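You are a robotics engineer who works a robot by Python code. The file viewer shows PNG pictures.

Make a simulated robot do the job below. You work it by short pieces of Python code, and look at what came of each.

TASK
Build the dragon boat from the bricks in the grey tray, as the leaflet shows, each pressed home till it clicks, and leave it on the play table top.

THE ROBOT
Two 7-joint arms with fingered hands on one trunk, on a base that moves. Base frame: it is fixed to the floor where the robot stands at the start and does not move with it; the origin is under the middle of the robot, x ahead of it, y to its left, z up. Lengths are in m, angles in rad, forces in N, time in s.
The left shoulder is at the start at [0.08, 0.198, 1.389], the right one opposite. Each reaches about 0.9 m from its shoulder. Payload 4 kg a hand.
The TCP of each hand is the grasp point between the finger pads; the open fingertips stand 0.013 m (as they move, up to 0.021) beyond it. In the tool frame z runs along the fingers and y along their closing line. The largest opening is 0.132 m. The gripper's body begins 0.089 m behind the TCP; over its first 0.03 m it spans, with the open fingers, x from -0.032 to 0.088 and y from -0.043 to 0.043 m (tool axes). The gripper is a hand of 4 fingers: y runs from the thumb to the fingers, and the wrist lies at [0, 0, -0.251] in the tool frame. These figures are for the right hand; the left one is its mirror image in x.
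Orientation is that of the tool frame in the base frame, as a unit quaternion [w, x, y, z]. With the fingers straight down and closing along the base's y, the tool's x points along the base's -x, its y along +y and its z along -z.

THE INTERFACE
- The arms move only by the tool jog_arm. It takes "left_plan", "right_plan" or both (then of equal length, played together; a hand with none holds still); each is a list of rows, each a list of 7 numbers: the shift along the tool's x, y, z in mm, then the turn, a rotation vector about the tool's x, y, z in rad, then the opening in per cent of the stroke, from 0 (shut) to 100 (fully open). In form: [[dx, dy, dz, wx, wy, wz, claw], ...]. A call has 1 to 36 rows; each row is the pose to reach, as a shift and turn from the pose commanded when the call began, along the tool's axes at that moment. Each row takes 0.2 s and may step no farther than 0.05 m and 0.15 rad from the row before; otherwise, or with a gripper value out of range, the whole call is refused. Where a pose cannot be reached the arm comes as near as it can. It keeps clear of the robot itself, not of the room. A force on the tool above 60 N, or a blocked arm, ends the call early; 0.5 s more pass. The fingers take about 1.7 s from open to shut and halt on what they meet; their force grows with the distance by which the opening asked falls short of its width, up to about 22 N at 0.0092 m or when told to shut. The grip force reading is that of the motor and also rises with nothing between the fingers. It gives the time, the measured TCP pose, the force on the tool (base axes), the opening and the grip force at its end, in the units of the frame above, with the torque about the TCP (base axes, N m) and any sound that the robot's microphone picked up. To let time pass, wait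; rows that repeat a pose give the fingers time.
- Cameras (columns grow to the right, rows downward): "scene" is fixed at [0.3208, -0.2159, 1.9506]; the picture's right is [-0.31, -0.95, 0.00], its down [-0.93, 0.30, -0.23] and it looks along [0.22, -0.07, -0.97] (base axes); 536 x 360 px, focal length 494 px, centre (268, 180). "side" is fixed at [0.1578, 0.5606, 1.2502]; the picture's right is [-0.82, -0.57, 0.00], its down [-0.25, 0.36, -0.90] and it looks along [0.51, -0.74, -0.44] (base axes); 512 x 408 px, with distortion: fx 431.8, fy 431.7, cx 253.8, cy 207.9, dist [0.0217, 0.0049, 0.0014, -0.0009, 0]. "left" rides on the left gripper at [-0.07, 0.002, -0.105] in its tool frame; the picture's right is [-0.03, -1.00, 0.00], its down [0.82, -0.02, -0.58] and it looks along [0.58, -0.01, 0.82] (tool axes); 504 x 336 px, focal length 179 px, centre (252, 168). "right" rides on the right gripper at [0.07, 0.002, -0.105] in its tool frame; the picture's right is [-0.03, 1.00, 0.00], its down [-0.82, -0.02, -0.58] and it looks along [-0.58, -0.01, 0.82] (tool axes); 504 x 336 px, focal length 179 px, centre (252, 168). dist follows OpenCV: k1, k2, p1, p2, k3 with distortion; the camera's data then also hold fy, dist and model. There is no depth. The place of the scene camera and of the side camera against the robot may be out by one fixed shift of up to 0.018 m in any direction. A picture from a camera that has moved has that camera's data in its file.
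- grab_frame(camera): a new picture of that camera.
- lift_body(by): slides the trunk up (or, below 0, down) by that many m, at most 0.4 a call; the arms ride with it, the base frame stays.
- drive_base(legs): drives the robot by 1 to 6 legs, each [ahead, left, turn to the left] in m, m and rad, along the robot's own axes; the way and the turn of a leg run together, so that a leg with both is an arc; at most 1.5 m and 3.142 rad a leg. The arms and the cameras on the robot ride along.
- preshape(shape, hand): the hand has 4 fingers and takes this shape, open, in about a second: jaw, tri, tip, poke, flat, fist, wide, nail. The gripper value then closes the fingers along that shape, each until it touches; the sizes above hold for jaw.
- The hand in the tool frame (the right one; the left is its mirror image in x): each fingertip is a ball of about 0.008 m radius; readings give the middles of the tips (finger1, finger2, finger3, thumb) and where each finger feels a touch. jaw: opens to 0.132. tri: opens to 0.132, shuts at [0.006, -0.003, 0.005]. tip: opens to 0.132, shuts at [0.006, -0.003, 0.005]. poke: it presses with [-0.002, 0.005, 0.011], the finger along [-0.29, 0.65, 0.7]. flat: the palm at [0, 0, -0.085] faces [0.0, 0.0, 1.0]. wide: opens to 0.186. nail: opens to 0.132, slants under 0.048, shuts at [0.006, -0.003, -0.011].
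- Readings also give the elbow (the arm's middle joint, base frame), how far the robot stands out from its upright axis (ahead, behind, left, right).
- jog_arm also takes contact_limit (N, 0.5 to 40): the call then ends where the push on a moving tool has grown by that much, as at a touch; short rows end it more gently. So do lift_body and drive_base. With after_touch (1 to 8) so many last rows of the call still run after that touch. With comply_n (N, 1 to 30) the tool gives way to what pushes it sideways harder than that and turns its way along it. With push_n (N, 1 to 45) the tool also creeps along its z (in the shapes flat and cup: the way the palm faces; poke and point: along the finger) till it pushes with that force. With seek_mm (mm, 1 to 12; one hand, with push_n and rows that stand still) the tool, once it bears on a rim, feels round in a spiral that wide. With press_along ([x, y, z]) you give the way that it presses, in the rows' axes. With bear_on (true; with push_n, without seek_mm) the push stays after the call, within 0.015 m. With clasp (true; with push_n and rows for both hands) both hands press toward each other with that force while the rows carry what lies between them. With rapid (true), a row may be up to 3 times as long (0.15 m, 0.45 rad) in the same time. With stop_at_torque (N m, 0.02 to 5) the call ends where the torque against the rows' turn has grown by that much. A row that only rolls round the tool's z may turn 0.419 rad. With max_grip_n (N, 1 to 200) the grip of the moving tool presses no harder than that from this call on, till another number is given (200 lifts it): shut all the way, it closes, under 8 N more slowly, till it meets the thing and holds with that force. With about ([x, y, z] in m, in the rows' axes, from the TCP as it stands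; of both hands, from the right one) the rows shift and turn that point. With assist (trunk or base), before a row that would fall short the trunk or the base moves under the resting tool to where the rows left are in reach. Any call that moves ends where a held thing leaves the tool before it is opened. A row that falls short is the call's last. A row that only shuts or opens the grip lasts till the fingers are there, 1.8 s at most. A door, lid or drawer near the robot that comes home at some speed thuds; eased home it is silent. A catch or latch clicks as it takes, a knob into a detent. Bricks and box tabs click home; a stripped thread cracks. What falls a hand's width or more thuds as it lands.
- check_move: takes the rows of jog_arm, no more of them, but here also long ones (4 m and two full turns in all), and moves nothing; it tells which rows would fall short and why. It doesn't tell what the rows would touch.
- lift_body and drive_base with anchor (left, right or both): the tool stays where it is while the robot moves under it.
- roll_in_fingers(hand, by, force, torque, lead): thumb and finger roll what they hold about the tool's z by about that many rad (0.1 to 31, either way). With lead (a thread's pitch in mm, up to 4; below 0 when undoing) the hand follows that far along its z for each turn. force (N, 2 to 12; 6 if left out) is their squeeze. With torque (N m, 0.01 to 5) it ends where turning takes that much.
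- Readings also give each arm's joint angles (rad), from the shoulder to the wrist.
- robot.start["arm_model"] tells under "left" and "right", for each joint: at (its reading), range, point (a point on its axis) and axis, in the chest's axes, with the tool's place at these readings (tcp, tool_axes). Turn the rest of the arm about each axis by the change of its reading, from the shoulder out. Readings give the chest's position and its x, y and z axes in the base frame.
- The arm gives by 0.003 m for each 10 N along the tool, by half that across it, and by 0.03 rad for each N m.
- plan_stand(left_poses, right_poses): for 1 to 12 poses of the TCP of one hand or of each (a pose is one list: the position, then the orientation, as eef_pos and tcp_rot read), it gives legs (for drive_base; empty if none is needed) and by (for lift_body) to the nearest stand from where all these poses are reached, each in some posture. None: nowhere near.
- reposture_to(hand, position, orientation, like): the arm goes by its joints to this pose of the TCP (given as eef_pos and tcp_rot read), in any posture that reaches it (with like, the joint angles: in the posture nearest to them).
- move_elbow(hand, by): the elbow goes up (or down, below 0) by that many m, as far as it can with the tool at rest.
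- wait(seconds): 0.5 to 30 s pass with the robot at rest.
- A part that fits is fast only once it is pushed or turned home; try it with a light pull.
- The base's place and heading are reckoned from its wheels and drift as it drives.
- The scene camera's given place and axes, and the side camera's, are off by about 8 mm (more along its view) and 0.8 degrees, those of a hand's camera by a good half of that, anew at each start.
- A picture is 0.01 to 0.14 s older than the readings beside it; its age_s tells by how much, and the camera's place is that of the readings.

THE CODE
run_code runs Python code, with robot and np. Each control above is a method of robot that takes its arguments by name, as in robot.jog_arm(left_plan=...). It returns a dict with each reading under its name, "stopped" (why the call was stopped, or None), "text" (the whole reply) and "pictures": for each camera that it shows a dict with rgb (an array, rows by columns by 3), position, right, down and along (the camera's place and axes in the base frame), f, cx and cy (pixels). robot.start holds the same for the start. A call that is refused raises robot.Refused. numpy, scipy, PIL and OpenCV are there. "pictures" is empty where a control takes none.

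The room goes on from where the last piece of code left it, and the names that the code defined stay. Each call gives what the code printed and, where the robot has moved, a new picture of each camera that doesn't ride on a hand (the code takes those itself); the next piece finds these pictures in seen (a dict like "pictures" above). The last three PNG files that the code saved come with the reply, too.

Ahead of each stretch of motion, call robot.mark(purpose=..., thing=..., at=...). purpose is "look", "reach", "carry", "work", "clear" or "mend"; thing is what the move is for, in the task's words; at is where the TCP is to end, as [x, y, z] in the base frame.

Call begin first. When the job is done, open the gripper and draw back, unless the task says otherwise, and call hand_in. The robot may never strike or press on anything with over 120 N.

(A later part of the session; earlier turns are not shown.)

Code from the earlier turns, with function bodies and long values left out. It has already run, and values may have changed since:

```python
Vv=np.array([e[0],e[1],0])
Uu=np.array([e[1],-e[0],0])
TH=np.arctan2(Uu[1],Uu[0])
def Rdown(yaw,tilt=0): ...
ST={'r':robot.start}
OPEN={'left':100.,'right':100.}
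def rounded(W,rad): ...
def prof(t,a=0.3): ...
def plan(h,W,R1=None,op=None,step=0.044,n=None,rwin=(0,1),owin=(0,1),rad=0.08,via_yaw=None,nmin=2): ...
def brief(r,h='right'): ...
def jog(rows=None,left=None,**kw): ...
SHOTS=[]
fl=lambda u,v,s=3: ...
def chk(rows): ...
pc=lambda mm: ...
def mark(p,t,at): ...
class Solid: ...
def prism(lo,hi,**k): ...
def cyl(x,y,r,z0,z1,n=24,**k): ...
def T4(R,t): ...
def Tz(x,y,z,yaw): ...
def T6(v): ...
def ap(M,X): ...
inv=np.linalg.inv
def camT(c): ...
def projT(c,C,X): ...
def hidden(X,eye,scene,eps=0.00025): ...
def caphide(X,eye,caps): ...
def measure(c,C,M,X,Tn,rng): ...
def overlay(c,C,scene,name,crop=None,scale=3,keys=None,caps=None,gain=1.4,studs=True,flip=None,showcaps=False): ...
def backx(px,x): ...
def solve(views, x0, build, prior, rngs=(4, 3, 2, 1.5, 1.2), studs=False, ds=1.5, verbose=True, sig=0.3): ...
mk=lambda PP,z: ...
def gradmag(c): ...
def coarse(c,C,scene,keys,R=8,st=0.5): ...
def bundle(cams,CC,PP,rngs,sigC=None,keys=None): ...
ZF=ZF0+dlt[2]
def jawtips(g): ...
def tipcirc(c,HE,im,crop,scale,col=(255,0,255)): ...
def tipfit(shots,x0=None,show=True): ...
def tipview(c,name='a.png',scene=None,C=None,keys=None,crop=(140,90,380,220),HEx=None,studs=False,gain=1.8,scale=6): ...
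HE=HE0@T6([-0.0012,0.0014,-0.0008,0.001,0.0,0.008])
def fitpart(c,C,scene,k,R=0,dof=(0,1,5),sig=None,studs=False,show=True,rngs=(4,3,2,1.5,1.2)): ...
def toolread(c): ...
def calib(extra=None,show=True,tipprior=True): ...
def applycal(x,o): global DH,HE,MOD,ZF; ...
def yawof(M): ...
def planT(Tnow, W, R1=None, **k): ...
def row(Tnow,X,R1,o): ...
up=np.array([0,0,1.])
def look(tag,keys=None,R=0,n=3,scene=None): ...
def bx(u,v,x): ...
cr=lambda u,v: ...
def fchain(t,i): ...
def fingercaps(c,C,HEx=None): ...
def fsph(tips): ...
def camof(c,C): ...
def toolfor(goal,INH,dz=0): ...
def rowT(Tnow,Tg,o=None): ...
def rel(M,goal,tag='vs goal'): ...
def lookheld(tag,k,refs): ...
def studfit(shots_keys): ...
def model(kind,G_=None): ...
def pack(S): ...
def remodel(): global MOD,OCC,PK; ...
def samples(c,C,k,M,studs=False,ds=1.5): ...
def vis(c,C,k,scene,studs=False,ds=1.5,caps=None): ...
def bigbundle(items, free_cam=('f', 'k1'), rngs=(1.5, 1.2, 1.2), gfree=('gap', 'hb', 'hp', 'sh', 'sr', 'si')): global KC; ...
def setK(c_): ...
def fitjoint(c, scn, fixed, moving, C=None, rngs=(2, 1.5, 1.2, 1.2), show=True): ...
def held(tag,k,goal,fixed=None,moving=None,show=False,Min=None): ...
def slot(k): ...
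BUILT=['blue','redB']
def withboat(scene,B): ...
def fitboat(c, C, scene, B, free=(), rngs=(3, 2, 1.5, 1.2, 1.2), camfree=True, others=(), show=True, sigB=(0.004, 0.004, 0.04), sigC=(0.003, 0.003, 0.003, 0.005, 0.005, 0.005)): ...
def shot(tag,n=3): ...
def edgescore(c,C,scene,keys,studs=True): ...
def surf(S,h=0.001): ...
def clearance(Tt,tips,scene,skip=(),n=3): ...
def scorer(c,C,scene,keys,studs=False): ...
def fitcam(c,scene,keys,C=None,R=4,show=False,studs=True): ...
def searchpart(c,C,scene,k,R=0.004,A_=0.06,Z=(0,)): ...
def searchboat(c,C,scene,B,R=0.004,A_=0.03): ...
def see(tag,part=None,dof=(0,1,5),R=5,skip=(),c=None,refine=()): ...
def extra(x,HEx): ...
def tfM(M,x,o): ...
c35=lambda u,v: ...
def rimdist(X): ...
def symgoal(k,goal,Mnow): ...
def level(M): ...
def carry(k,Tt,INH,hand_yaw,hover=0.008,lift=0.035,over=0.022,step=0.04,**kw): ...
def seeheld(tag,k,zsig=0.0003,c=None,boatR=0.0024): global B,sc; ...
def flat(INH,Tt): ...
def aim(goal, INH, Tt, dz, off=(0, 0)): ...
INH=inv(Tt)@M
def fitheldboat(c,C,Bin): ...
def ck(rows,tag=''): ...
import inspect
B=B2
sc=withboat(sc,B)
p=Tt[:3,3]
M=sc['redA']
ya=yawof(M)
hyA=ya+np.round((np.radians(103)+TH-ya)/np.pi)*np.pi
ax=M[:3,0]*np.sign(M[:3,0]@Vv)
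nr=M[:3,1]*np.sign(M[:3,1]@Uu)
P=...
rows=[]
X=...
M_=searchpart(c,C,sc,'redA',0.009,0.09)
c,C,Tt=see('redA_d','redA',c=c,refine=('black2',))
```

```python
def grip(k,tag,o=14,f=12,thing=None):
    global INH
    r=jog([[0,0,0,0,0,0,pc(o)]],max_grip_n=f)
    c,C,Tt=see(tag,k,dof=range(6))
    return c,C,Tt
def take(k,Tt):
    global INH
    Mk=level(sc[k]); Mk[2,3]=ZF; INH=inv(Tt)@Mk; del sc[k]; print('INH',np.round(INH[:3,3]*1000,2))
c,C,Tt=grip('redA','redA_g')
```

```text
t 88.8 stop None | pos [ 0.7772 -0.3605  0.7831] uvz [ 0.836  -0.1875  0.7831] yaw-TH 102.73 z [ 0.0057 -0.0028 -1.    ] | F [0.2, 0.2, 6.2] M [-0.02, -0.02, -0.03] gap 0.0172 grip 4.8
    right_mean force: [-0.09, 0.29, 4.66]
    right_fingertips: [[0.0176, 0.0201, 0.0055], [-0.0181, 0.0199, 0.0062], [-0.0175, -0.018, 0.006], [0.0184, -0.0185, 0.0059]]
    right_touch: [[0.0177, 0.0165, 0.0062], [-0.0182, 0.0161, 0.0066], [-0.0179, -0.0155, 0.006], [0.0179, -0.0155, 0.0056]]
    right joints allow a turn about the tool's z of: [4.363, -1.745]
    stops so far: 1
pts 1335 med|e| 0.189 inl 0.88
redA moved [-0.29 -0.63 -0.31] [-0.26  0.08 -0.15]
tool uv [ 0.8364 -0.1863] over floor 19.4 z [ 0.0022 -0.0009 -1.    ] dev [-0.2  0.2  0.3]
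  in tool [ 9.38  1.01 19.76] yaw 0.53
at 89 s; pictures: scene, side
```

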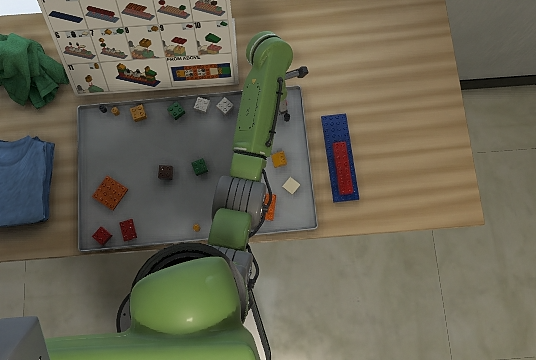

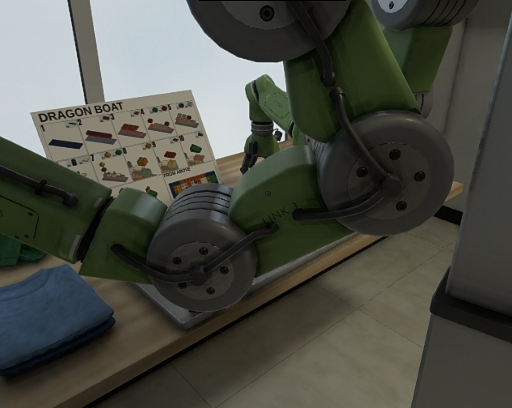

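```python
def rd():
    r=robot.grab_frame(camera='right')
    print({k:r[k] for k in ('clock','right_finger_gap','right_finger_force','right_force','right_eef_pos','right_fingertips','right_touch') if k in r}); return r
r=rd()
c,C,Tt=see('redA_g2','redA',dof=range(6))
```

```text
{}
pts 1336 med|e| 0.187 inl 0.87
redA moved [-0.02 -0.04 -0.02] [-0.11  0.01  0.01]
tool uv [ 0.8364 -0.1863] over floor 19.4 z [ 0.0022 -0.0009 -1.    ] dev [-0.2  0.2  0.3]
  in tool [ 9.37  1.05 19.78] yaw 0.52
at 89 s; pictures: none, as the robot has not moved
```

```python
def rd(s=0.5):
    r=robot.wait(seconds=s); ST['r']=r; brief(r); return r
r=rd()
```

```text
t 89.3 stop None | pos [ 0.7762 -0.3599  0.7822] uvz [ 0.8349 -0.1871  0.7822] yaw-TH 102.73 z [ 0.0014 -0.0014 -1.    ] | F [-0.9, 2.2, 14.1] M [-0.01, -0.07, -0.01] gap 0.0195 grip 12.3
    right_mean force: [0.13, 0.17, 6.02]
    right_fingertips: [[0.0169, 0.019, 0.0054], [-0.0181, 0.0189, 0.0047], [-0.0177, -0.0174, 0.0052], [0.0181, -0.0171, 0.0051]]
    stops so far: 1
at 89 s; pictures: scene, side
```

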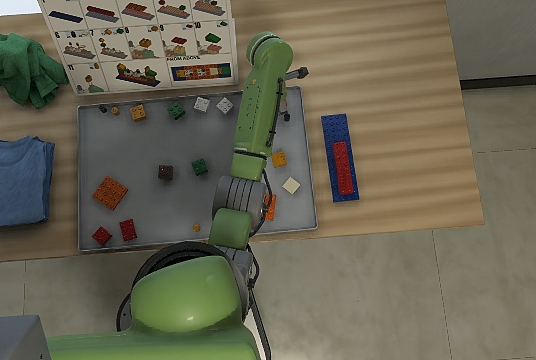

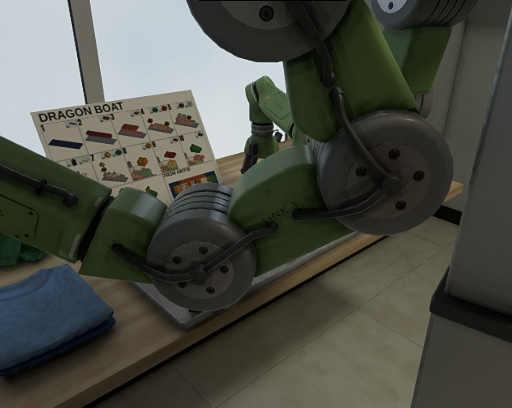

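```python
print(r['text'][:1500])
c,C,Tt=see('redA_g3','redA',dof=range(6))
overlay(c,C,sc,'a.png',crop=(150,80,370,240),scale=5,caps=fingercaps(c,C))
```

```text
clock: 89.3
left_eef_pos: [0.6427, 0.4567, 0.9009]
left_tcp_rot: [0.001, -0.43, 0.903, 0.001]
left_force: [0.5, 0.7, -0.1]
left_mean force: [0.13, -0.3, 0.03]
left_moment: [0.02, -0.01, 0.01]
left_finger_gap: 0.1317
left_finger_force: 0.0
left_shape: jaw
left_fingertips: [[-0.0179, 0.0735, 0.0052], [0.0179, 0.0732, 0.0042], [0.0179, -0.0738, 0.0055], [-0.0181, -0.0745, 0.0055]]
left_joint angles: [0.569, -0.581, 1.407, 1.236, 1.855, 2.85, -2.529]
left_elbow: [0.3972, 0.3058, 1.0389]
right_eef_pos: [0.7762, -0.3599, 0.7822]
right_tcp_rot: [0.0, 0.71, -0.704, 0.001]
right_force: [-0.9, 2.2, 14.1]
right_mean force: [0.13, 0.17, 6.02]
right_moment: [-0.01, -0.07, -0.01]
right_finger_gap: 0.0195
right_finger_force: 12.3
right_shape: jaw
right_fingertips: [[0.0169, 0.019, 0.0054], [-0.0181, 0.0189, 0.0047], [-0.0177, -0.0174, 0.0052], [0.0181, -0.0171, 0.0051]]
right_joint angles: [0.504, 0.227, 0.564, 0.965, 2.377, 2.182, -1.285]
right_elbow: [0.5072, -0.2107, 1.0112]
trunk travel left (down, up): [-0.678, 0.162]
robot x, y, heading: [0.2709, 0.0767, -0.006]
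stands out: [0.57, 0.275, 0.463, 0.529]
chest position: [0.2705, 0.0772, 1.2691]
chest axes: [[1.0, -0.0072, -0.0015], [0.0072, 1.0, 0.0], [0.0015, 0.0, 1.0]]
stops so far: 1
pts 1340 med|e| 0.208 inl 0.86
redA moved [ 0.05 -0.66  0.17] [0.29 0.06 0.39]
tool uv [ 0.836  -0.1864] over floor 16.9 z [-0.0003  0.0014 -1.    ] dev [-0.1  0.4 -1.2]
  in tool [ 9.37  1.23 17.01] yaw 0.06
at 89 s; pictures: a.png
```

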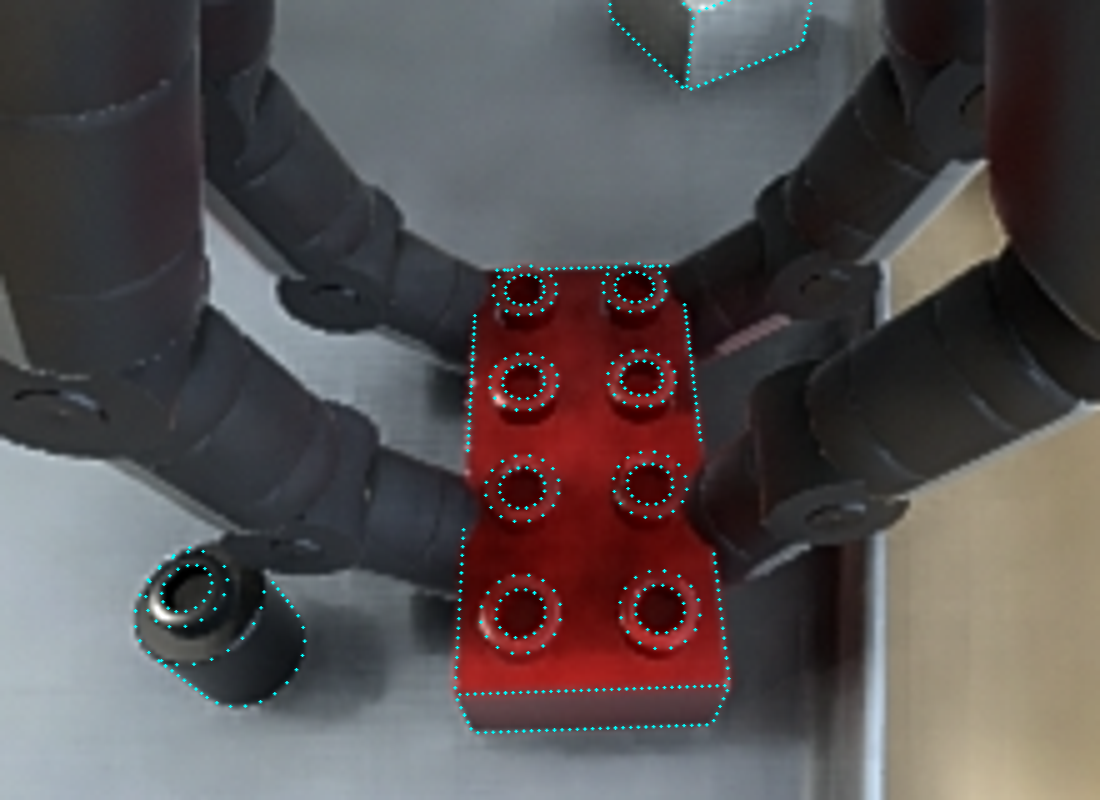

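```python
r=rd()
c,C,Tt=see('redA_g4','redA',dof=range(6))
```

```text
t 89.8 stop None | pos [ 0.776  -0.3597  0.7822] uvz [ 0.8346 -0.187   0.7822] yaw-TH 102.73 z [ 0.0014 -0.0014 -1.    ] | F [2.1, -0.5, 4.1] M [-0.03, -0.18, 0.05] gap 0.019 grip 11.8
    right_mean force: [-0.2, 0.1, 3.94]
    right_fingertips: [[0.0169, 0.019, 0.0054], [-0.0181, 0.0189, 0.0047], [-0.0177, -0.0174, 0.0052], [0.019, -0.0175, 0.0057]]
    right_touch: [[0.0178, 0.0171, 0.0055], [-0.0177, 0.0175, 0.0047], -, -]
    stops so far: 1
pts 1329 med|e| 0.194 inl 0.87
redA moved [-0.17 -0.17 -0.  ] [-0.09 -0.    0.22]
tool uv [ 0.8358 -0.1864] over floor 16.8 z [-0.0007  0.0018 -1.    ] dev [-0.   0.4 -1.3]
  in tool [ 9.33  1.21 16.92] yaw -0.13
at 90 s; pictures: scene, side
```

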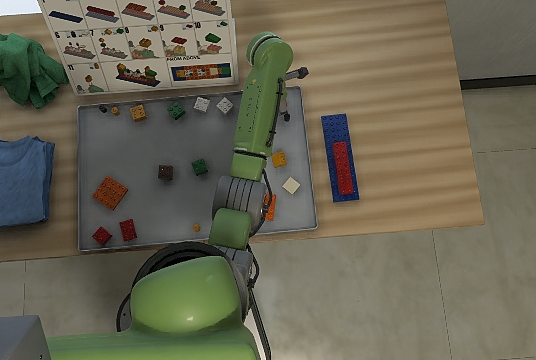

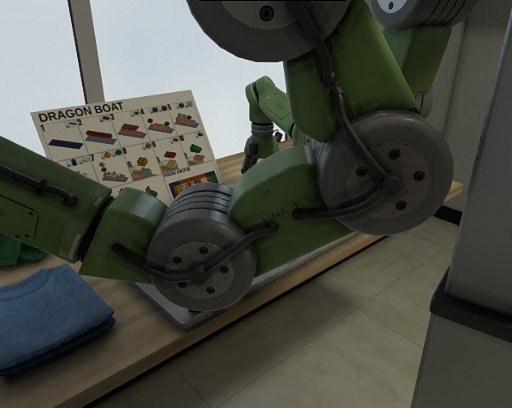

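```python
take('redA',Tt)
def carry2(k,Tt,hand_yaw,hover=0.008,off=(0,0),lift=0.03,over=0.02,step=0.04,via=(),**kw):
    goal=symgoal(k,B@slot(k),T4(Rdown(hand_yaw),[0,0,0])@INH); Tg=toolfor(goal,INH,hover); X=Tg[:3,3]+off[0]*B[:3,0]+off[1]*B[:3,1]; p=Tt[:3,3]
    top=max(p[2]+lift,X[2]+over)
    rows=planT(Tt,[[p[0],p[1],top]]+[[w[0],w[1],top] for w in via]+[[X[0],X[1],top],X],Tg[:3,:3],rwin=(0.14,0.85),rad=0.03,step=step); print('rows',len(rows),'yaw',np.degrees(yawof(Tg)+np.pi-TH),'top %.3f'%top)
    return rows,Tg[:3,3]-up*hover
rows,X=carry2('redA',Tt,TH,hover=0.009,off=(0.004,0),lift=0.04,over=0.024)
ck(rows); mark('carry','red 2x4 brick',X)
r=jog(rows)
c,C,Tt,M,goal=seeheld('redA_c','redA',zsig=0.001)
overlay(c,C,{**sc,'redA':M},'a.png',crop=(150,60,370,260),scale=5,caps=fingercaps(c,C))
```

```text
INH [ 9.33  1.21 16.76]
rows 21 yaw 359.9098873365635 top 0.821
 every row is in reach
t 94.5 stop None | pos [ 0.666  -0.4997  0.7919] uvz [ 0.7568 -0.3471  0.7919] yaw-TH 0.07 z [ 0.0075 -0.0048 -1.    ] | F [-0.2, 0.4, 0.3] M [0.01, 0.01, -0.01] gap 0.019 grip 11.8
    right_fingertips: [[0.0169, 0.019, 0.0054], [-0.0181, 0.0189, 0.0047], [-0.0177, -0.016, 0.0052], [0.0177, -0.0163, 0.0046]]
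    right_touch: [[0.0182, 0.017, 0.0049], [-0.0175, 0.0174, 0.0054], [-0.0182, -0.0148, 0.0044], [0.0189, -0.0153, 0.0055]]
    right joints allow a turn about the tool's z of: [2.967, -3.142]
    stops so far: 1
pts 1241 med|e| 0.157 inl 0.95
boat moved [ 0.73 -0.01  0.  ] [0.   0.   0.04]
slip in hand [ 0.23 -0.02  0.41] [ 0.03 -0.18  0.13]
vs goal [-3.58  1.3   9.2 ] [0.32 0.37 0.23]
fit (394, np.float64(0.1379169618844654)) (407, np.float64(0.15682967972177975))
at 94 s; pictures: scene, side, a.png
```

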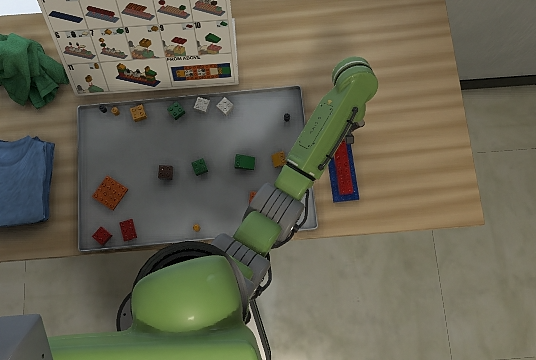

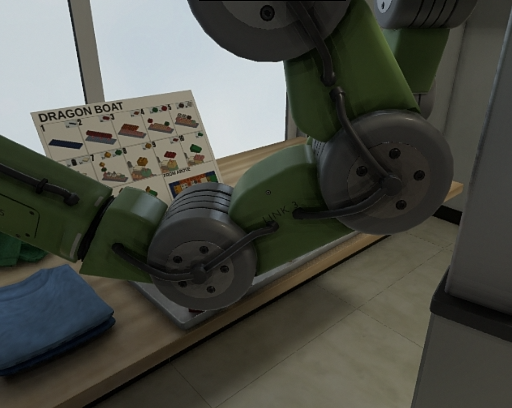

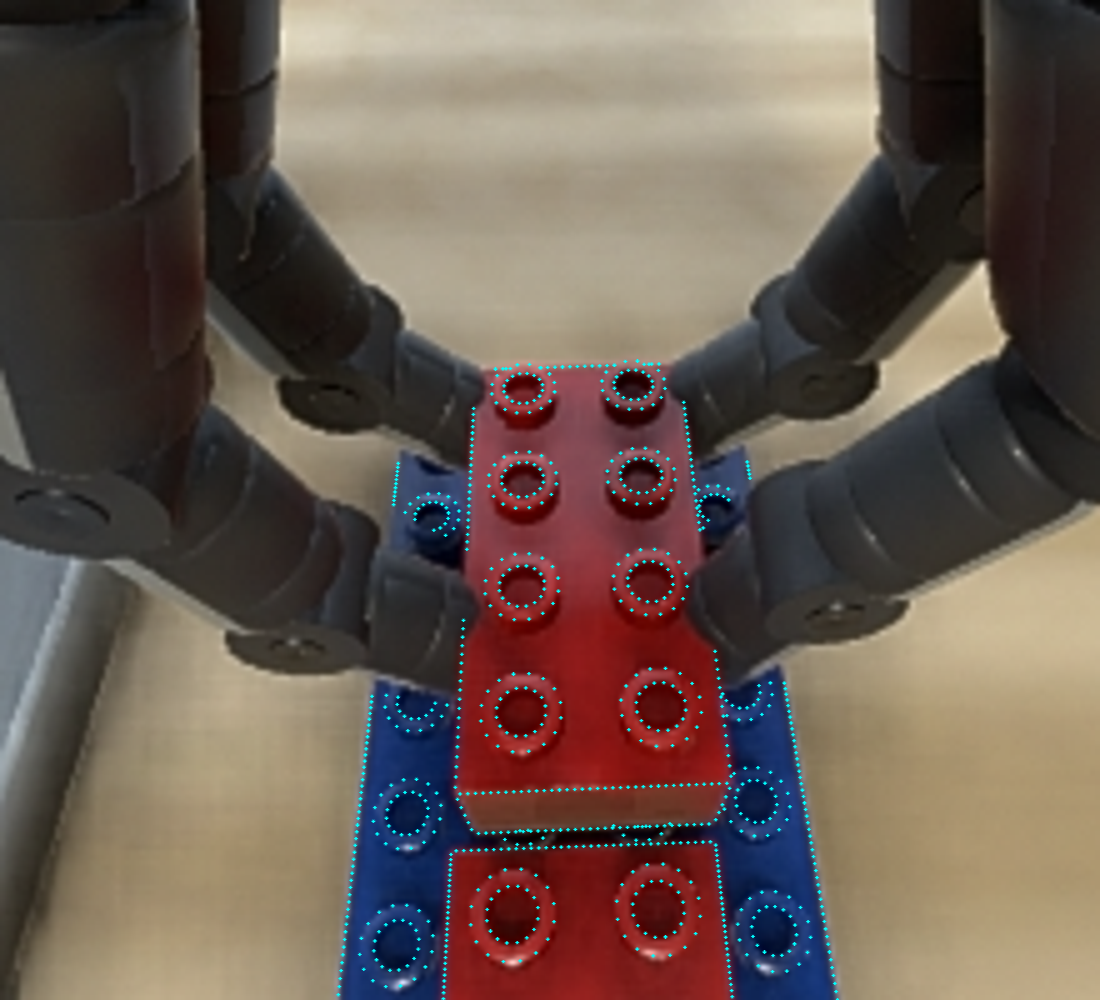

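```python
def lineup(k,tag,dz=0.0055,off=(0,0),n=2,**kw):
    global c,C,Tt,M,goal
    Tg=aim(goal,INH,Tt,dz,off); r1=np.array(rowT(Tt,Tg)); print('move',np.round(r1[:6],3))
    rows=[list(r1[:6]*f)+[r1[6]] for f in np.linspace(0,1,n+1)[1:]]
    r=jog(rows,**kw); c,C,Tt,M,goal=seeheld(tag,k,boatR=0.0008); rel(Tt@INH,goal,'INH vs goal')
lineup('redA','redA_l')
```

```text
move [3.857 1.318 3.236 0.    0.    0.002]
t 95.2 stop None | pos [ 0.6626 -0.498   0.7885] uvz [ 0.7531 -0.3462  0.7885] yaw-TH 0.07 z [ 0.0075 -0.0048 -1.    ] | F [0.5, 0.5, -0.4] M [0.01, -0.03, 0.0] gap 0.019 grip 12.1
    right_fingertips: [[0.0169, 0.019, 0.0054], [-0.0181, 0.0189, 0.0047], [-0.0177, -0.016, 0.0052], [0.0177, -0.0163, 0.0046]]
    right_touch: [[0.0183, 0.0163, 0.0051], [-0.0181, 0.0173, 0.0045], [-0.0181, -0.015, 0.006], [0.0199, -0.0142, 0.005]]
    right joints allow a turn about the tool's z of: [2.967, -3.142]
    stops so far: 1
pts 1203 med|e| 0.171 inl 0.95
boat moved [-0.02 -0.31  0.  ] [0.   0.   0.02]
slip in hand [ 0.14 -0.03  0.26] [ 0.04 -0.04  0.18]
vs goal [ 0.33 -0.12  5.2 ] [0.24 0.37 0.29]
fit (356, np.float64(0.1568850033627272)) (376, np.float64(0.13869737106215968))
INH vs goal [ 0.19 -0.1   4.94] [0.2  0.41 0.11]
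at 95 s; pictures: scene, side
```

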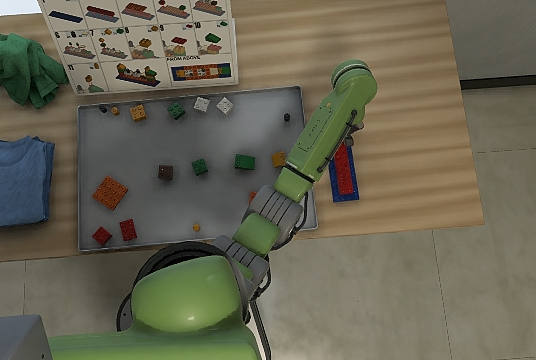

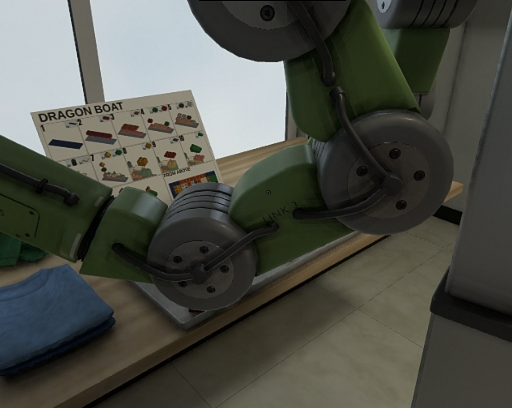

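```python
def press(k,tag,thing,past=0.0045,stepmm=1.0,**kw):
    global c,C,Tt,M,goal
    h=(inv(goal)@Tt@INH)[2,3]; D=h+past; n=int(np.ceil(D*1000/stepmm)); d=Tt[:3,:3].T@(-up)
    rows=[list(d*D*1000*f)+[0,0,0,OPEN['right']] for f in np.linspace(0,1,n+1)[1:]]
    mark('work',thing,Tt[:3,3]-up*h)
    r=jog(rows,**kw); print([l for l in r['text'].split('\n') if 'heard' in l or 'sound' in l])
    c,C,Tt,M,goal=seeheld(tag,k,zsig=0.002,boatR=0.0016); return r
r=press('redA','redA_p','red 2x4 brick')
overlay(c,C,{**sc,'redA':goal},'a.png',crop=(150,60,370,260),scale=5,caps=fingercaps(c,C))
```

```text
t 97.5 stop None | pos [ 0.6632 -0.4975  0.7858] uvz [ 0.7536 -0.3456  0.7858] yaw-TH 0.18 z [ 0.0071 -0.0088 -0.9999] | F [-2.4, 2.9, 11.9] M [0.09, 0.13, 0.04] gap 0.0192 grip 12.5
    right_fingertips: [[0.0169, 0.019, 0.0054], [-0.0181, 0.0189, 0.0047], [-0.0177, -0.016, 0.0052], [0.0197, -0.0157, 0.004]]
    right_touch: [[0.0181, 0.0166, 0.0051], [-0.0178, 0.0168, 0.0051], [-0.0178, -0.0137, 0.0054], [0.0192, -0.0148, 0.0048]]
    right joints allow a turn about the tool's z of: [2.967, -3.142]
    stops so far: 1
[]
pts 1167 med|e| 0.186 inl 0.93
boat moved [-0.01  0.5   0.  ] [0.   0.   0.14]
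slip in hand [ 0.39 -0.23  1.18] [ 0.01 -0.56  0.12]
vs goal [0.03 0.01 3.32] [ 0.39 -0.03  0.02]
fit (360, np.float64(0.1708660172786175)) (360, np.float64(0.1596473759453857))
at 97 s; pictures: scene, side, a.png
```

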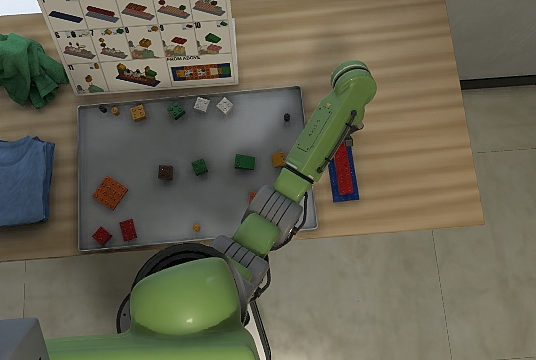

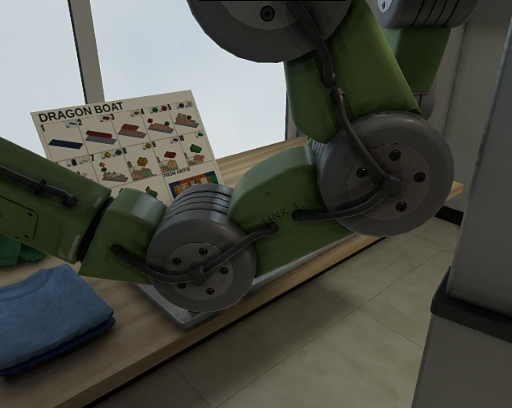

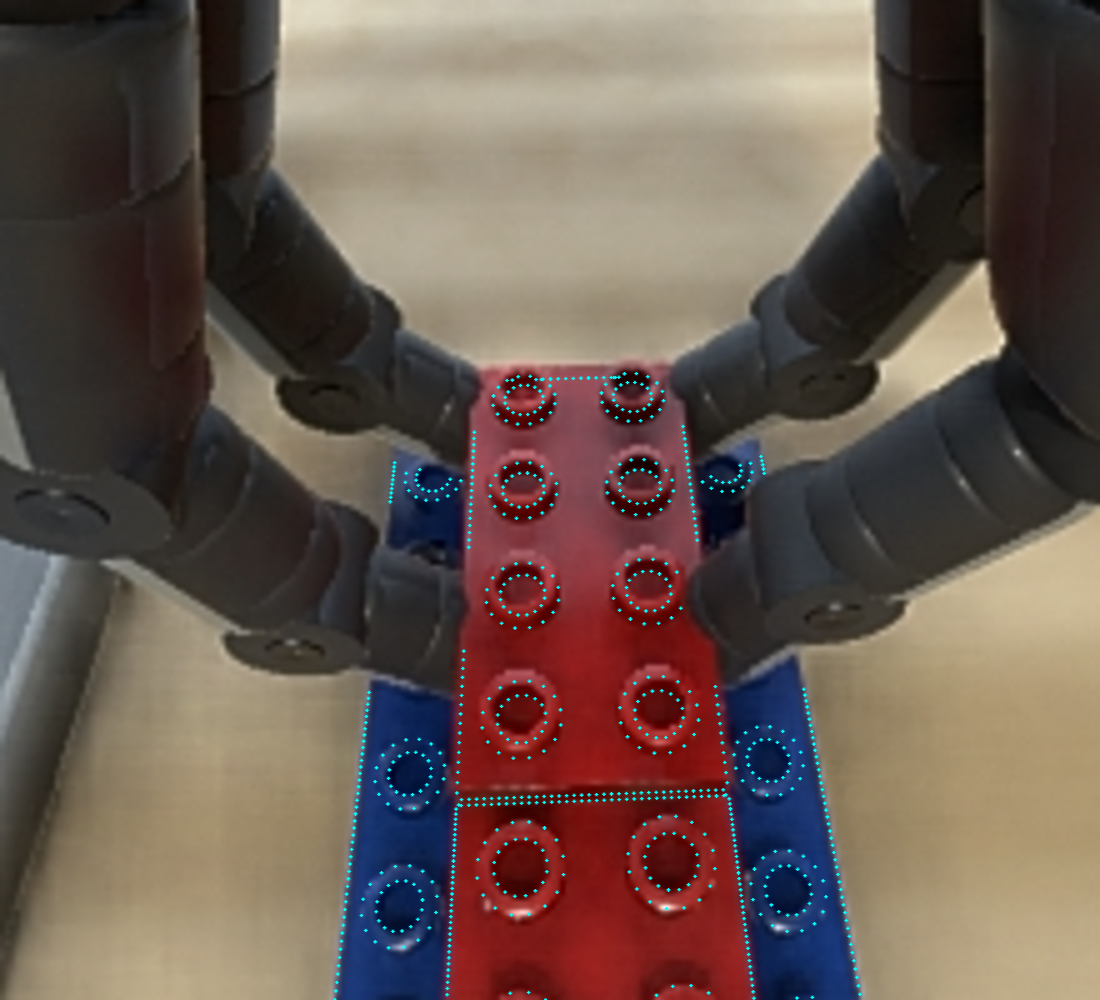

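```python
def more(k,tag,mm,n=None,side=(0,0),**kw):
    global c,C,Tt,M,goal
    n=n or int(np.ceil(abs(mm))); d=Tt[:3,:3].T@(-up*mm+side[0]*B[:3,0]+side[1]*B[:3,1])
    r=jog([list(d*f)+[0,0,0,OPEN['right']] for f in np.linspace(0,1,n+1)[1:]],**kw); print([l for l in r['text'].split('\n') if 'heard' in l or 'sound' in l])
    c,C,Tt,M,goal=seeheld(tag,k,zsig=0.002,boatR=0.0016); return r
r=more('redA','redA_p2',4)
```

```text
t 98.4 stop None | pos [ 0.6633 -0.4976  0.7853] uvz [ 0.7537 -0.3456  0.7853] yaw-TH 0.07 z [ 0.0091 -0.009  -0.9999] | F [-3.5, 3.6, 16.8] M [0.11, 0.16, 0.03] gap 0.0195 grip 11.9
    right_fingertips: [[0.0169, 0.019, 0.0054], [-0.0181, 0.0189, 0.0047], [-0.0177, -0.016, 0.0052], [0.0197, -0.0157, 0.004]]
    right_touch: [[0.0184, 0.0168, 0.0046], [-0.0176, 0.0178, 0.005], [-0.0179, -0.0136, 0.0059], [0.0192, -0.014, 0.0049]]
    right joints allow a turn about the tool's z of: [2.793, -3.142]
    stops so far: 1
[]
pts 1165 med|e| 0.178 inl 0.92
boat moved [ 0.12 -0.04  0.  ] [0.   0.   0.02]
slip in hand [ 0.41 -0.29  1.45] [-0.   -0.67  0.2 ]
vs goal [-0.05  0.    3.08] [ 0.45 -0.08  0.09]
fit (360, np.float64(0.16879527695403201)) (362, np.float64(0.14354667275056834))
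at 98 s; pictures: scene, side
```

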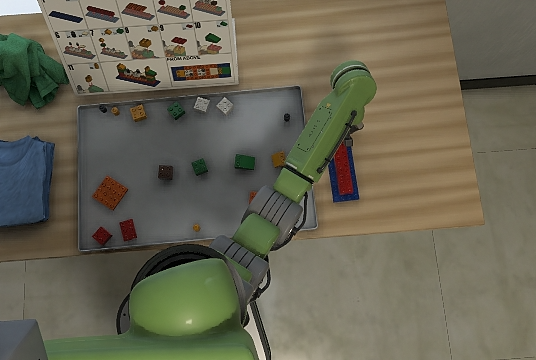

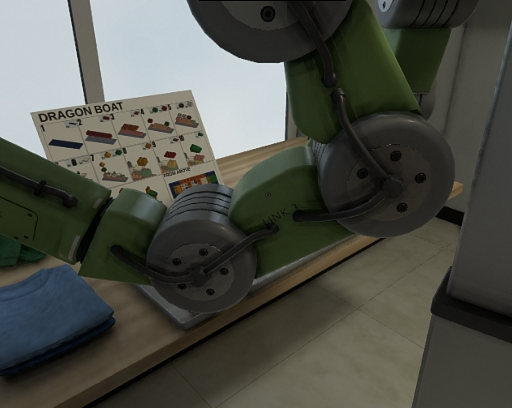

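```python
r=more('redA','redA_p3',4,side=(-1.2,0.8))
```

```text
t 99.6 stop None | pos [ 0.6624 -0.497   0.7844] uvz [ 0.7527 -0.3452  0.7844] yaw-TH 0.07 z [ 0.0089 -0.011  -0.9999] | F [-1.9, 1.5, 20.5] M [0.1, 0.2, 0.02] gap 0.0198 grip 11.7
    right_fingertips: [[0.0169, 0.019, 0.0054], [-0.0181, 0.0189, 0.0047], [-0.0182, -0.0157, 0.0032], [0.0197, -0.0157, 0.004]]
    right_touch: [[0.0177, 0.0168, 0.0053], [-0.0181, 0.0167, 0.0049], [-0.0188, -0.0145, 0.0046], [0.0185, -0.0142, 0.0045]]
    right joints allow a turn about the tool's z of: [2.793, -3.142]
    stops so far: 1
[]
pts 1142 med|e| 0.189 inl 0.91
boat moved [-1.72 -0.34  0.  ] [ 0.    0.   -0.23]
slip in hand [ 0.07 -0.25  1.7 ] [-0.01 -0.76  0.11]
vs goal [-0.32 -0.05  2.52] [ 0.47 -0.18  0.01]
fit (364, np.float64(0.2012274288612162)) (362, np.float64(0.14626171197711169))
at 100 s; pictures: scene, side
```

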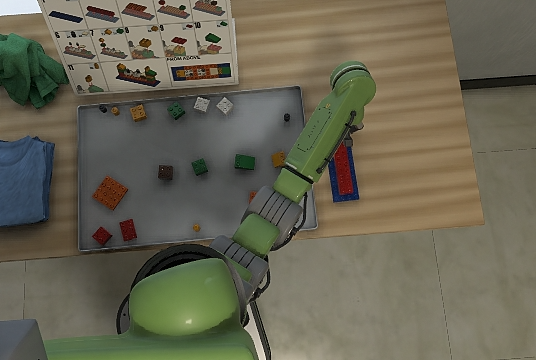

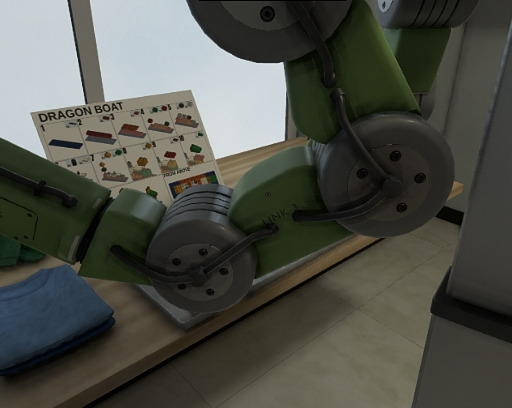

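```python
r=more('redA','redA_p4',4,side=(-0.5,0.3))
```

```text
t 100.5 stop None | pos [ 0.663  -0.4979  0.7843] uvz [ 0.7535 -0.346   0.7843] yaw-TH 0.19 z [ 0.0067 -0.0128 -0.9999] | F [-2.6, 1.6, 26.2] M [0.11, 0.31, 0.03] gap 0.0201 grip 11.6
    right_fingertips: [[0.0169, 0.019, 0.0054], [-0.0181, 0.0189, 0.0047], [-0.0182, -0.0157, 0.0032], [0.0197, -0.0157, 0.004]]
    right_touch: [[0.0184, 0.0176, 0.0066], [-0.0182, 0.0162, 0.0046], [-0.0179, -0.0133, 0.0048], [0.0175, -0.015, 0.0061]]
    right joints allow a turn about the tool's z of: [2.793, -3.142]
    stops so far: 1
[]
pts 1142 med|e| 0.186 inl 0.91
boat moved [1.82 0.12 0.  ] [0.   0.   0.25]
slip in hand [-0.05 -0.39  1.66] [ 0.05 -0.79  0.08]
vs goal [-0.45 -0.1   1.06] [ 0.65 -0.33  0.01]
fit (353, np.float64(0.19593325610378942)) (363, np.float64(0.13945814558425668))
at 101 s; pictures: scene, side
```

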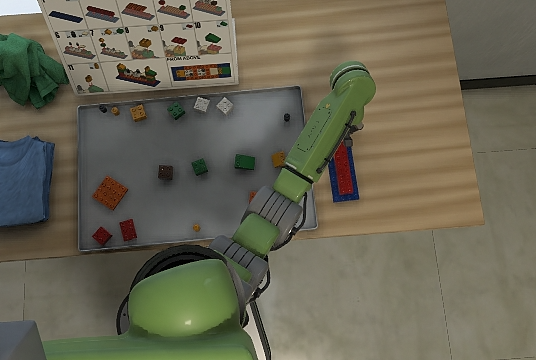

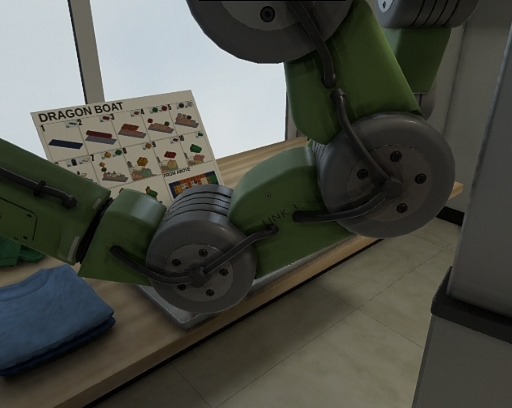

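```python
print(r['text'][-900:])
SH=[n for n,v in globals().items() if isinstance(v,dict) and 'redA_p4' in v]; print(SH)
overlay(c,C,{**sc,'redA':goal},'a.png',crop=(170,40,330,240),scale=6,caps=fingercaps(c,C))
overlay(c,C,{},'b.png',crop=(170,40,330,240),scale=6)
```

```text
f_pos: [0.663, -0.4979, 0.7843]
right_tcp_rot: [0.004, 0.105, 0.994, -0.006]
right_force: [-2.6, 1.6, 26.2]
right_moment: [0.11, 0.31, 0.03]
right_finger_gap: 0.0201
right_finger_force: 11.6
right_shape: jaw
right_fingertips: [[0.0169, 0.019, 0.0054], [-0.0181, 0.0189, 0.0047], [-0.0182, -0.0157, 0.0032], [0.0197, -0.0157, 0.004]]
right_touch: [[0.0184, 0.0176, 0.0066], [-0.0182, 0.0162, 0.0046], [-0.0179, -0.0133, 0.0048], [0.0175, -0.015, 0.0061]]
right_joint angles: [0.869, 0.314, 0.361, 1.117, 2.346, 2.229, 0.11]
right_elbow: [0.4675, -0.2614, 1.0013]
right joints allow a turn about the tool's z of: [2.793, -3.142]
trunk travel left (down, up): [-0.678, 0.162]
robot x, y, heading: [0.2709, 0.0767, -0.006]
stands out: [0.451, 0.275, 0.466, 0.634]
chest position: [0.2677, 0.0803, 1.269]
chest axes: [[1.0, -0.0072, 0.0008], [0.0072, 1.0, -0.0025], [-0.0008, 0.0025, 1.0]]
stops so far: 1
[]
at 101 s; pictures: a.png, b.png
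```

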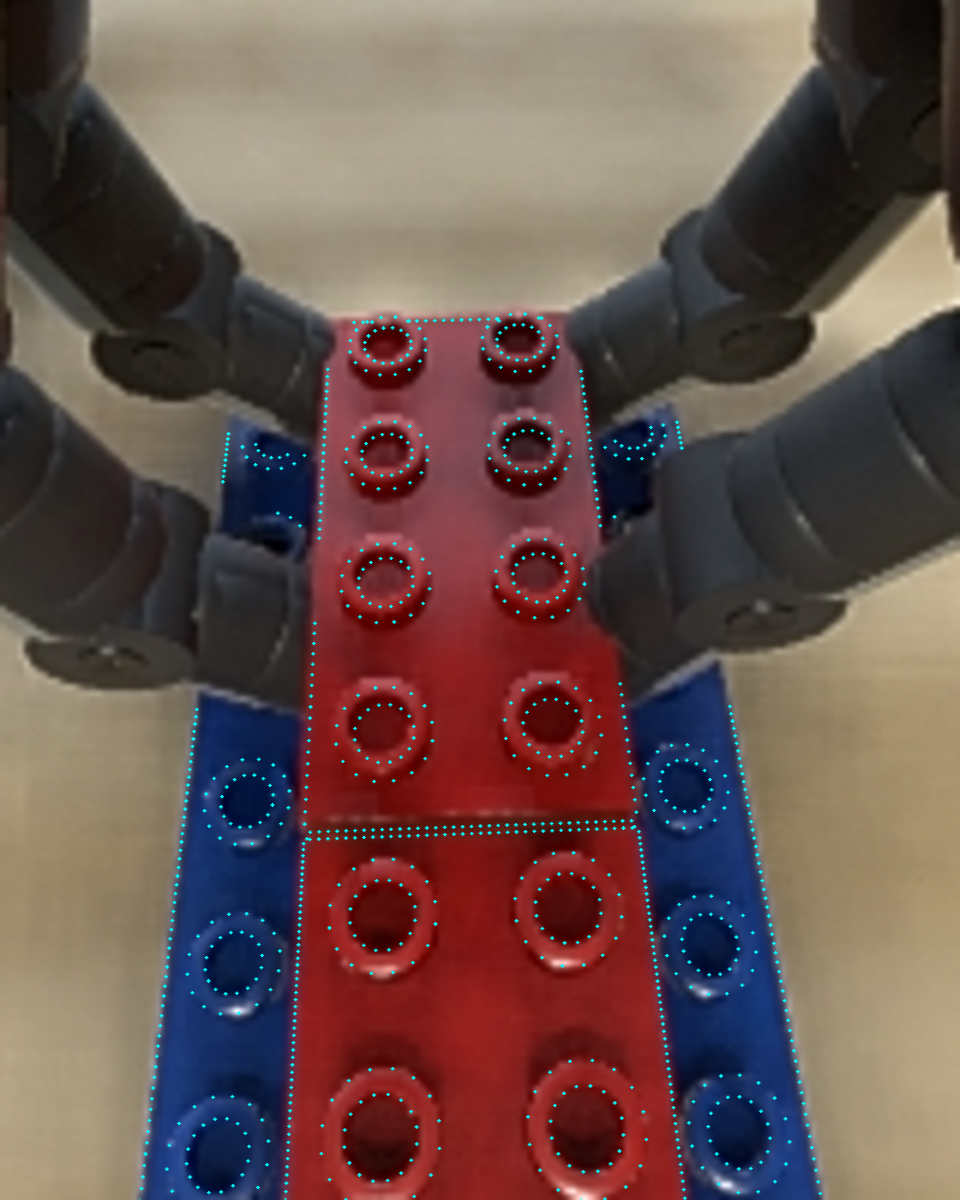

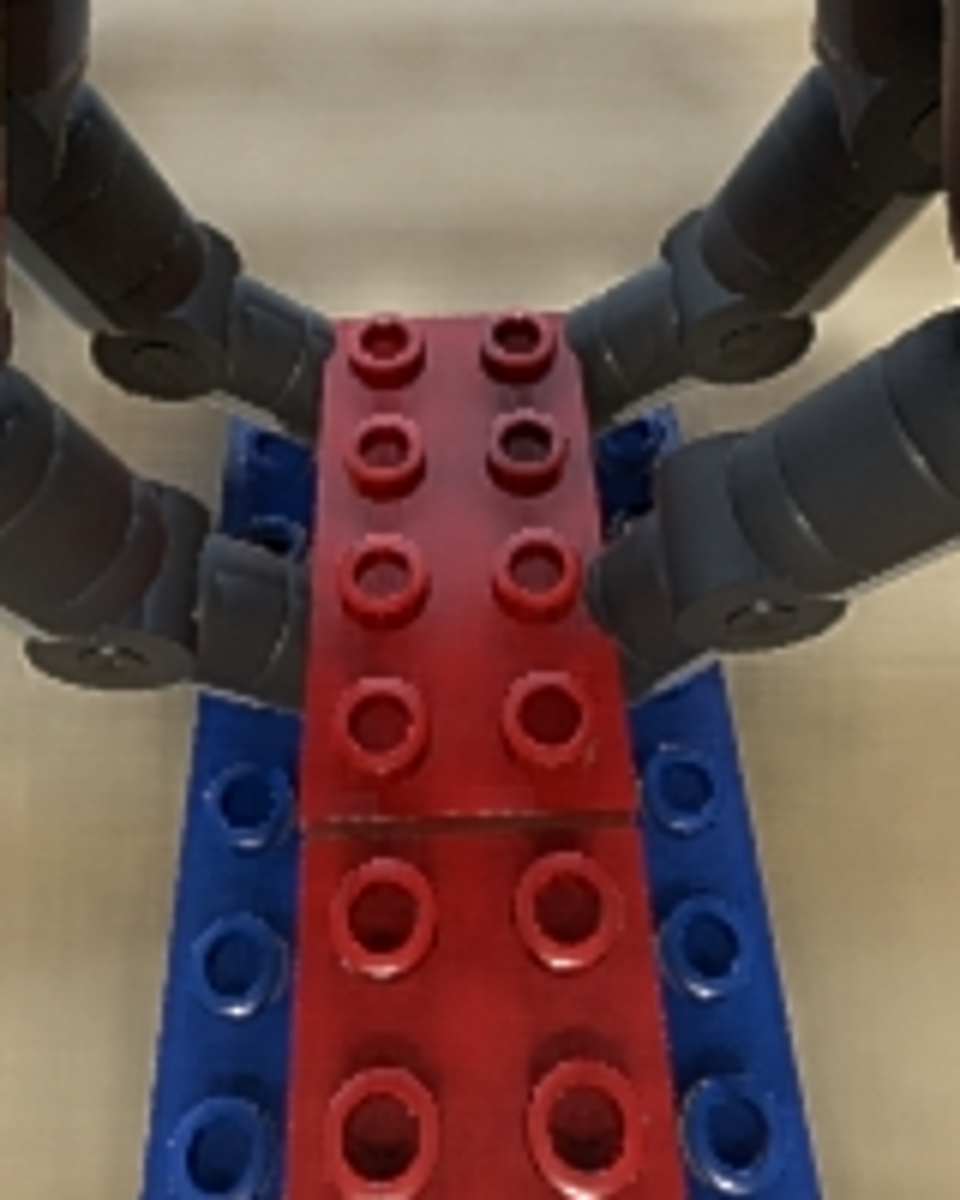

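```python
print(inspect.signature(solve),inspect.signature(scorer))
def relfit(c,k,Bq,Min,zsig=0.002,show=False,C0=None):
    # camera from the boat alone (tilt held near the reading), the held part free in the hand
    setK(c); s0={j:Bq@slot(j) for j in BUILT}
    C=toolread(c)@HE if C0 is None else C0
    f=scorer(c,C,{**s0,k:C@inv(HE)@Min},BUILT,studs=True); best=(-1,C); g=np.arange(-4,4.01,0.8)*1e-3
    for dx in g:
        for dy in g:
            for dz in (-.003,-.0015,0,.0015,.003):
                C2=Tz(dx,dy,dz,0)@C; s=f(C2)
                if s>best[0]: best=(s,C2)
    C=best[1]; s_={**s0,k:C@inv(HE)@Min}; Min0=HE@inv(C)@searchpart(c,C,s_,k,0.0016,0.03)
    def build(x):
        C2=C@T6(x[:6]); return [C2],[{**s0,k:C2@inv(HE)@Min0@T6(x[6:12])}]
    pr=np.array([.003]*3+[.004,.004,.01]+[.003,.003,zsig,.01,.01,.05])
    x,sg,info=solve([(c,list(BUILT)+[k])],np.zeros(12),build,lambda x:x/pr,rngs=(2.5,2,1.5,1.2,1.2),studs=True,verbose=show)
    Cs,Sc=build(x); C=Cs[0]; M=Sc[0][k]; Tt=C@inv(HE); goal=symgoal(k,Bq@slot(k),M)
    print(c['tag'],'tool in boat',np.round((inv(Bq)@Tt)[:3,3]*1000,2),'dev',np.round((Tt-toolread(c))[:3,3]*1000,1),{j:(v[0],round(float(v[1]),2)) for (i,j),v in info.items()})
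    rel(inv(Tt)@M,Min,'   slip'); rel(M,goal,'   vs goal')
    return C,Tt,M,goal
for c_ in SHOTS[-6:]:
    C_,Tt_,M_,g_=relfit(c_,'redA',B,INH)
overlay(c_,C_,{**sc,'redA':g_},'a.png',crop=(170,40,330,240),scale=6,caps=fingercaps(c_,C_))
```

```text
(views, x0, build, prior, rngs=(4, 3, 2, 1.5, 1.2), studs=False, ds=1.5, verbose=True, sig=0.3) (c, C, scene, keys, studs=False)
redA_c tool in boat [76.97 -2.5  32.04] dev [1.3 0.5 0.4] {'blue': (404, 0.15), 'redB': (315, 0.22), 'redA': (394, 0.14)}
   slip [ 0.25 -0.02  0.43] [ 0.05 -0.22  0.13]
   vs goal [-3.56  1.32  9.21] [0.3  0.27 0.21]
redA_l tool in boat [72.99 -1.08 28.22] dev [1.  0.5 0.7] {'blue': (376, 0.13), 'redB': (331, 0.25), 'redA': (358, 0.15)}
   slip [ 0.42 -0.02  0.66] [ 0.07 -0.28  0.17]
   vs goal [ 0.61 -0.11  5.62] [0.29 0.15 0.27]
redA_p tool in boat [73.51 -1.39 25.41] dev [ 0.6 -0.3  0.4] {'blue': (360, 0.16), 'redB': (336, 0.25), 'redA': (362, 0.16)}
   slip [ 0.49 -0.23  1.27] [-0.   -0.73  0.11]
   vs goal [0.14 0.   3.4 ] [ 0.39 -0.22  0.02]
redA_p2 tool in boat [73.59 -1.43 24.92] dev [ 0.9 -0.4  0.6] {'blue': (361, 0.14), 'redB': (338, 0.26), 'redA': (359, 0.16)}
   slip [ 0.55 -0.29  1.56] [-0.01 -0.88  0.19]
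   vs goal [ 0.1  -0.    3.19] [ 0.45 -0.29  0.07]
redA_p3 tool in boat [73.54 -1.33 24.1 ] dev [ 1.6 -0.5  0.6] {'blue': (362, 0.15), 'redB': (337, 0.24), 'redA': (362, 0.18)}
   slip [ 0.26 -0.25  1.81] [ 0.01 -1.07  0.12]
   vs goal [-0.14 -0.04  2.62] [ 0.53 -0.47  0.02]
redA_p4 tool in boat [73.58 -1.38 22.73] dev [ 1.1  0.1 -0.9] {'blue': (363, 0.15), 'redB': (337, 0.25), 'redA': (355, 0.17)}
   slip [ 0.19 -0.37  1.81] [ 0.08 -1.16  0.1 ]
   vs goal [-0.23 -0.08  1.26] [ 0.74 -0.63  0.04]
at 101 s; pictures: a.png
```

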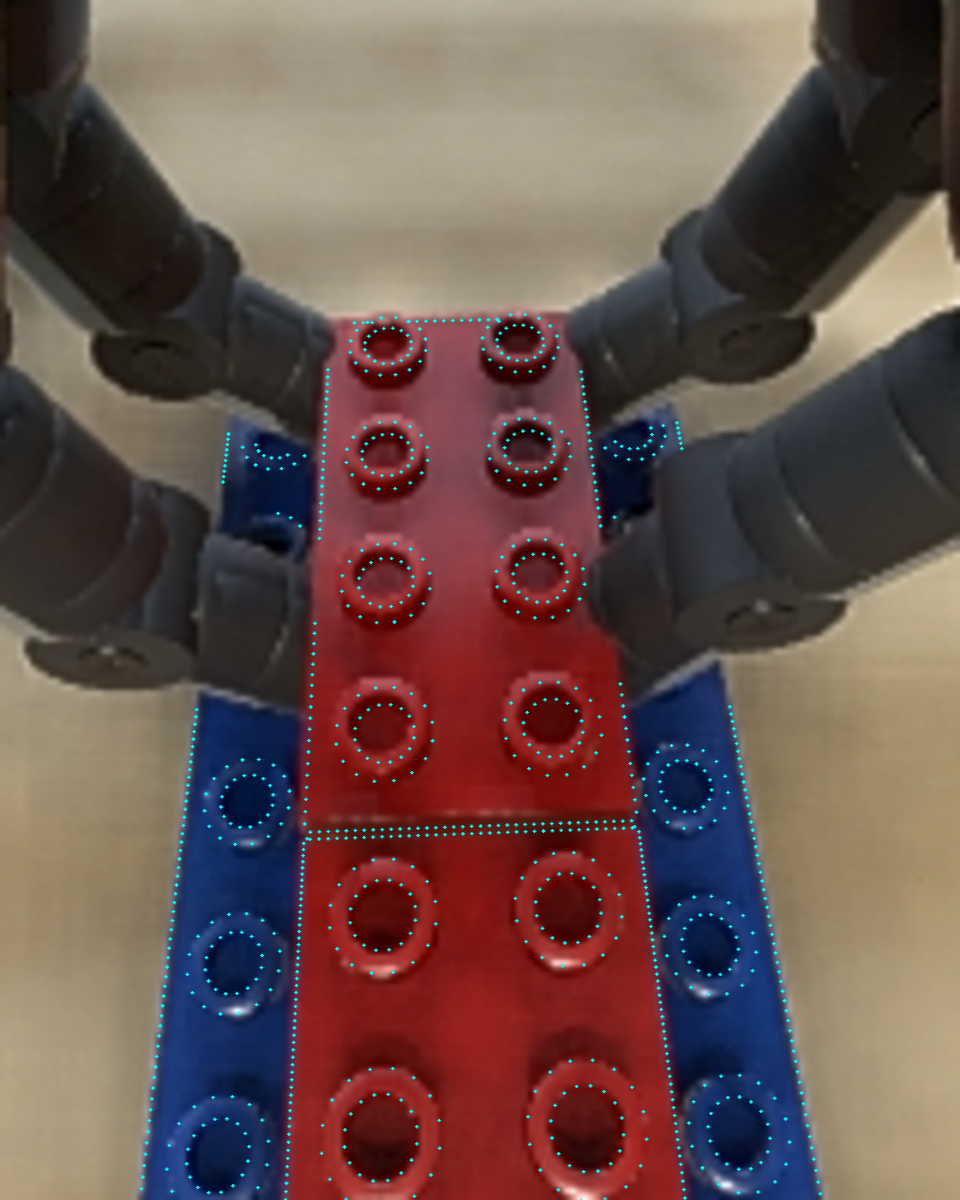

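```python
def heard(r): return [l for l in r['text'].split('\n') if not l.startswith(('left','right_','chest','trunk','robot x','stands','clock','right joints','stops so'))]
def more(k,tag,mm,n=None,side=(0,0),**kw):
    global c,C,Tt,M,goal
    n=n or int(np.ceil(abs(mm))); d=Tt[:3,:3].T@(-up*mm+side[0]*B[:3,0]+side[1]*B[:3,1])
    r=jog([list(d*f)+[0,0,0,OPEN['right']] for f in np.linspace(0,1,n+1)[1:]],**kw); print(heard(r))
    c=shot(tag); C,Tt,M,goal=relfit(c,k,B,INH); return r
r=more('redA','redA_p5',3)
```

```text
t 101.3 stop None | pos [ 0.663  -0.498   0.7841] uvz [ 0.7535 -0.3461  0.7841] yaw-TH 0.19 z [ 0.0045 -0.0146 -0.9999] | F [-2.1, 1.8, 29.2] M [0.15, 0.28, 0.08] gap 0.0205 grip 11.8
    right_fingertips: [[0.0169, 0.019, 0.0054], [-0.0181, 0.0189, 0.0047], [-0.0182, -0.0157, 0.0032], [0.0188, -0.0159, 0.0038]]
    right_touch: [[0.0174, 0.0181, 0.0055], [-0.0182, 0.0174, 0.0051], [-0.0183, -0.0136, 0.005], [0.0181, -0.0147, 0.0054]]
    right joints allow a turn about the tool's z of: [2.793, -3.142]
    stops so far: 1
[]
redA_p5 tool in boat [73.63 -1.44 22.43] dev [ 1.1  0.1 -1. ] {'blue': (349, 0.15), 'redB': (340, 0.24), 'redA': (350, 0.19)}
   slip [ 0.16 -0.44  1.91] [ 0.09 -1.23  0.06]
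   vs goal [-0.31 -0.07  1.05] [ 0.79 -0.74  0.03]
at 101 s; pictures: scene, side
```

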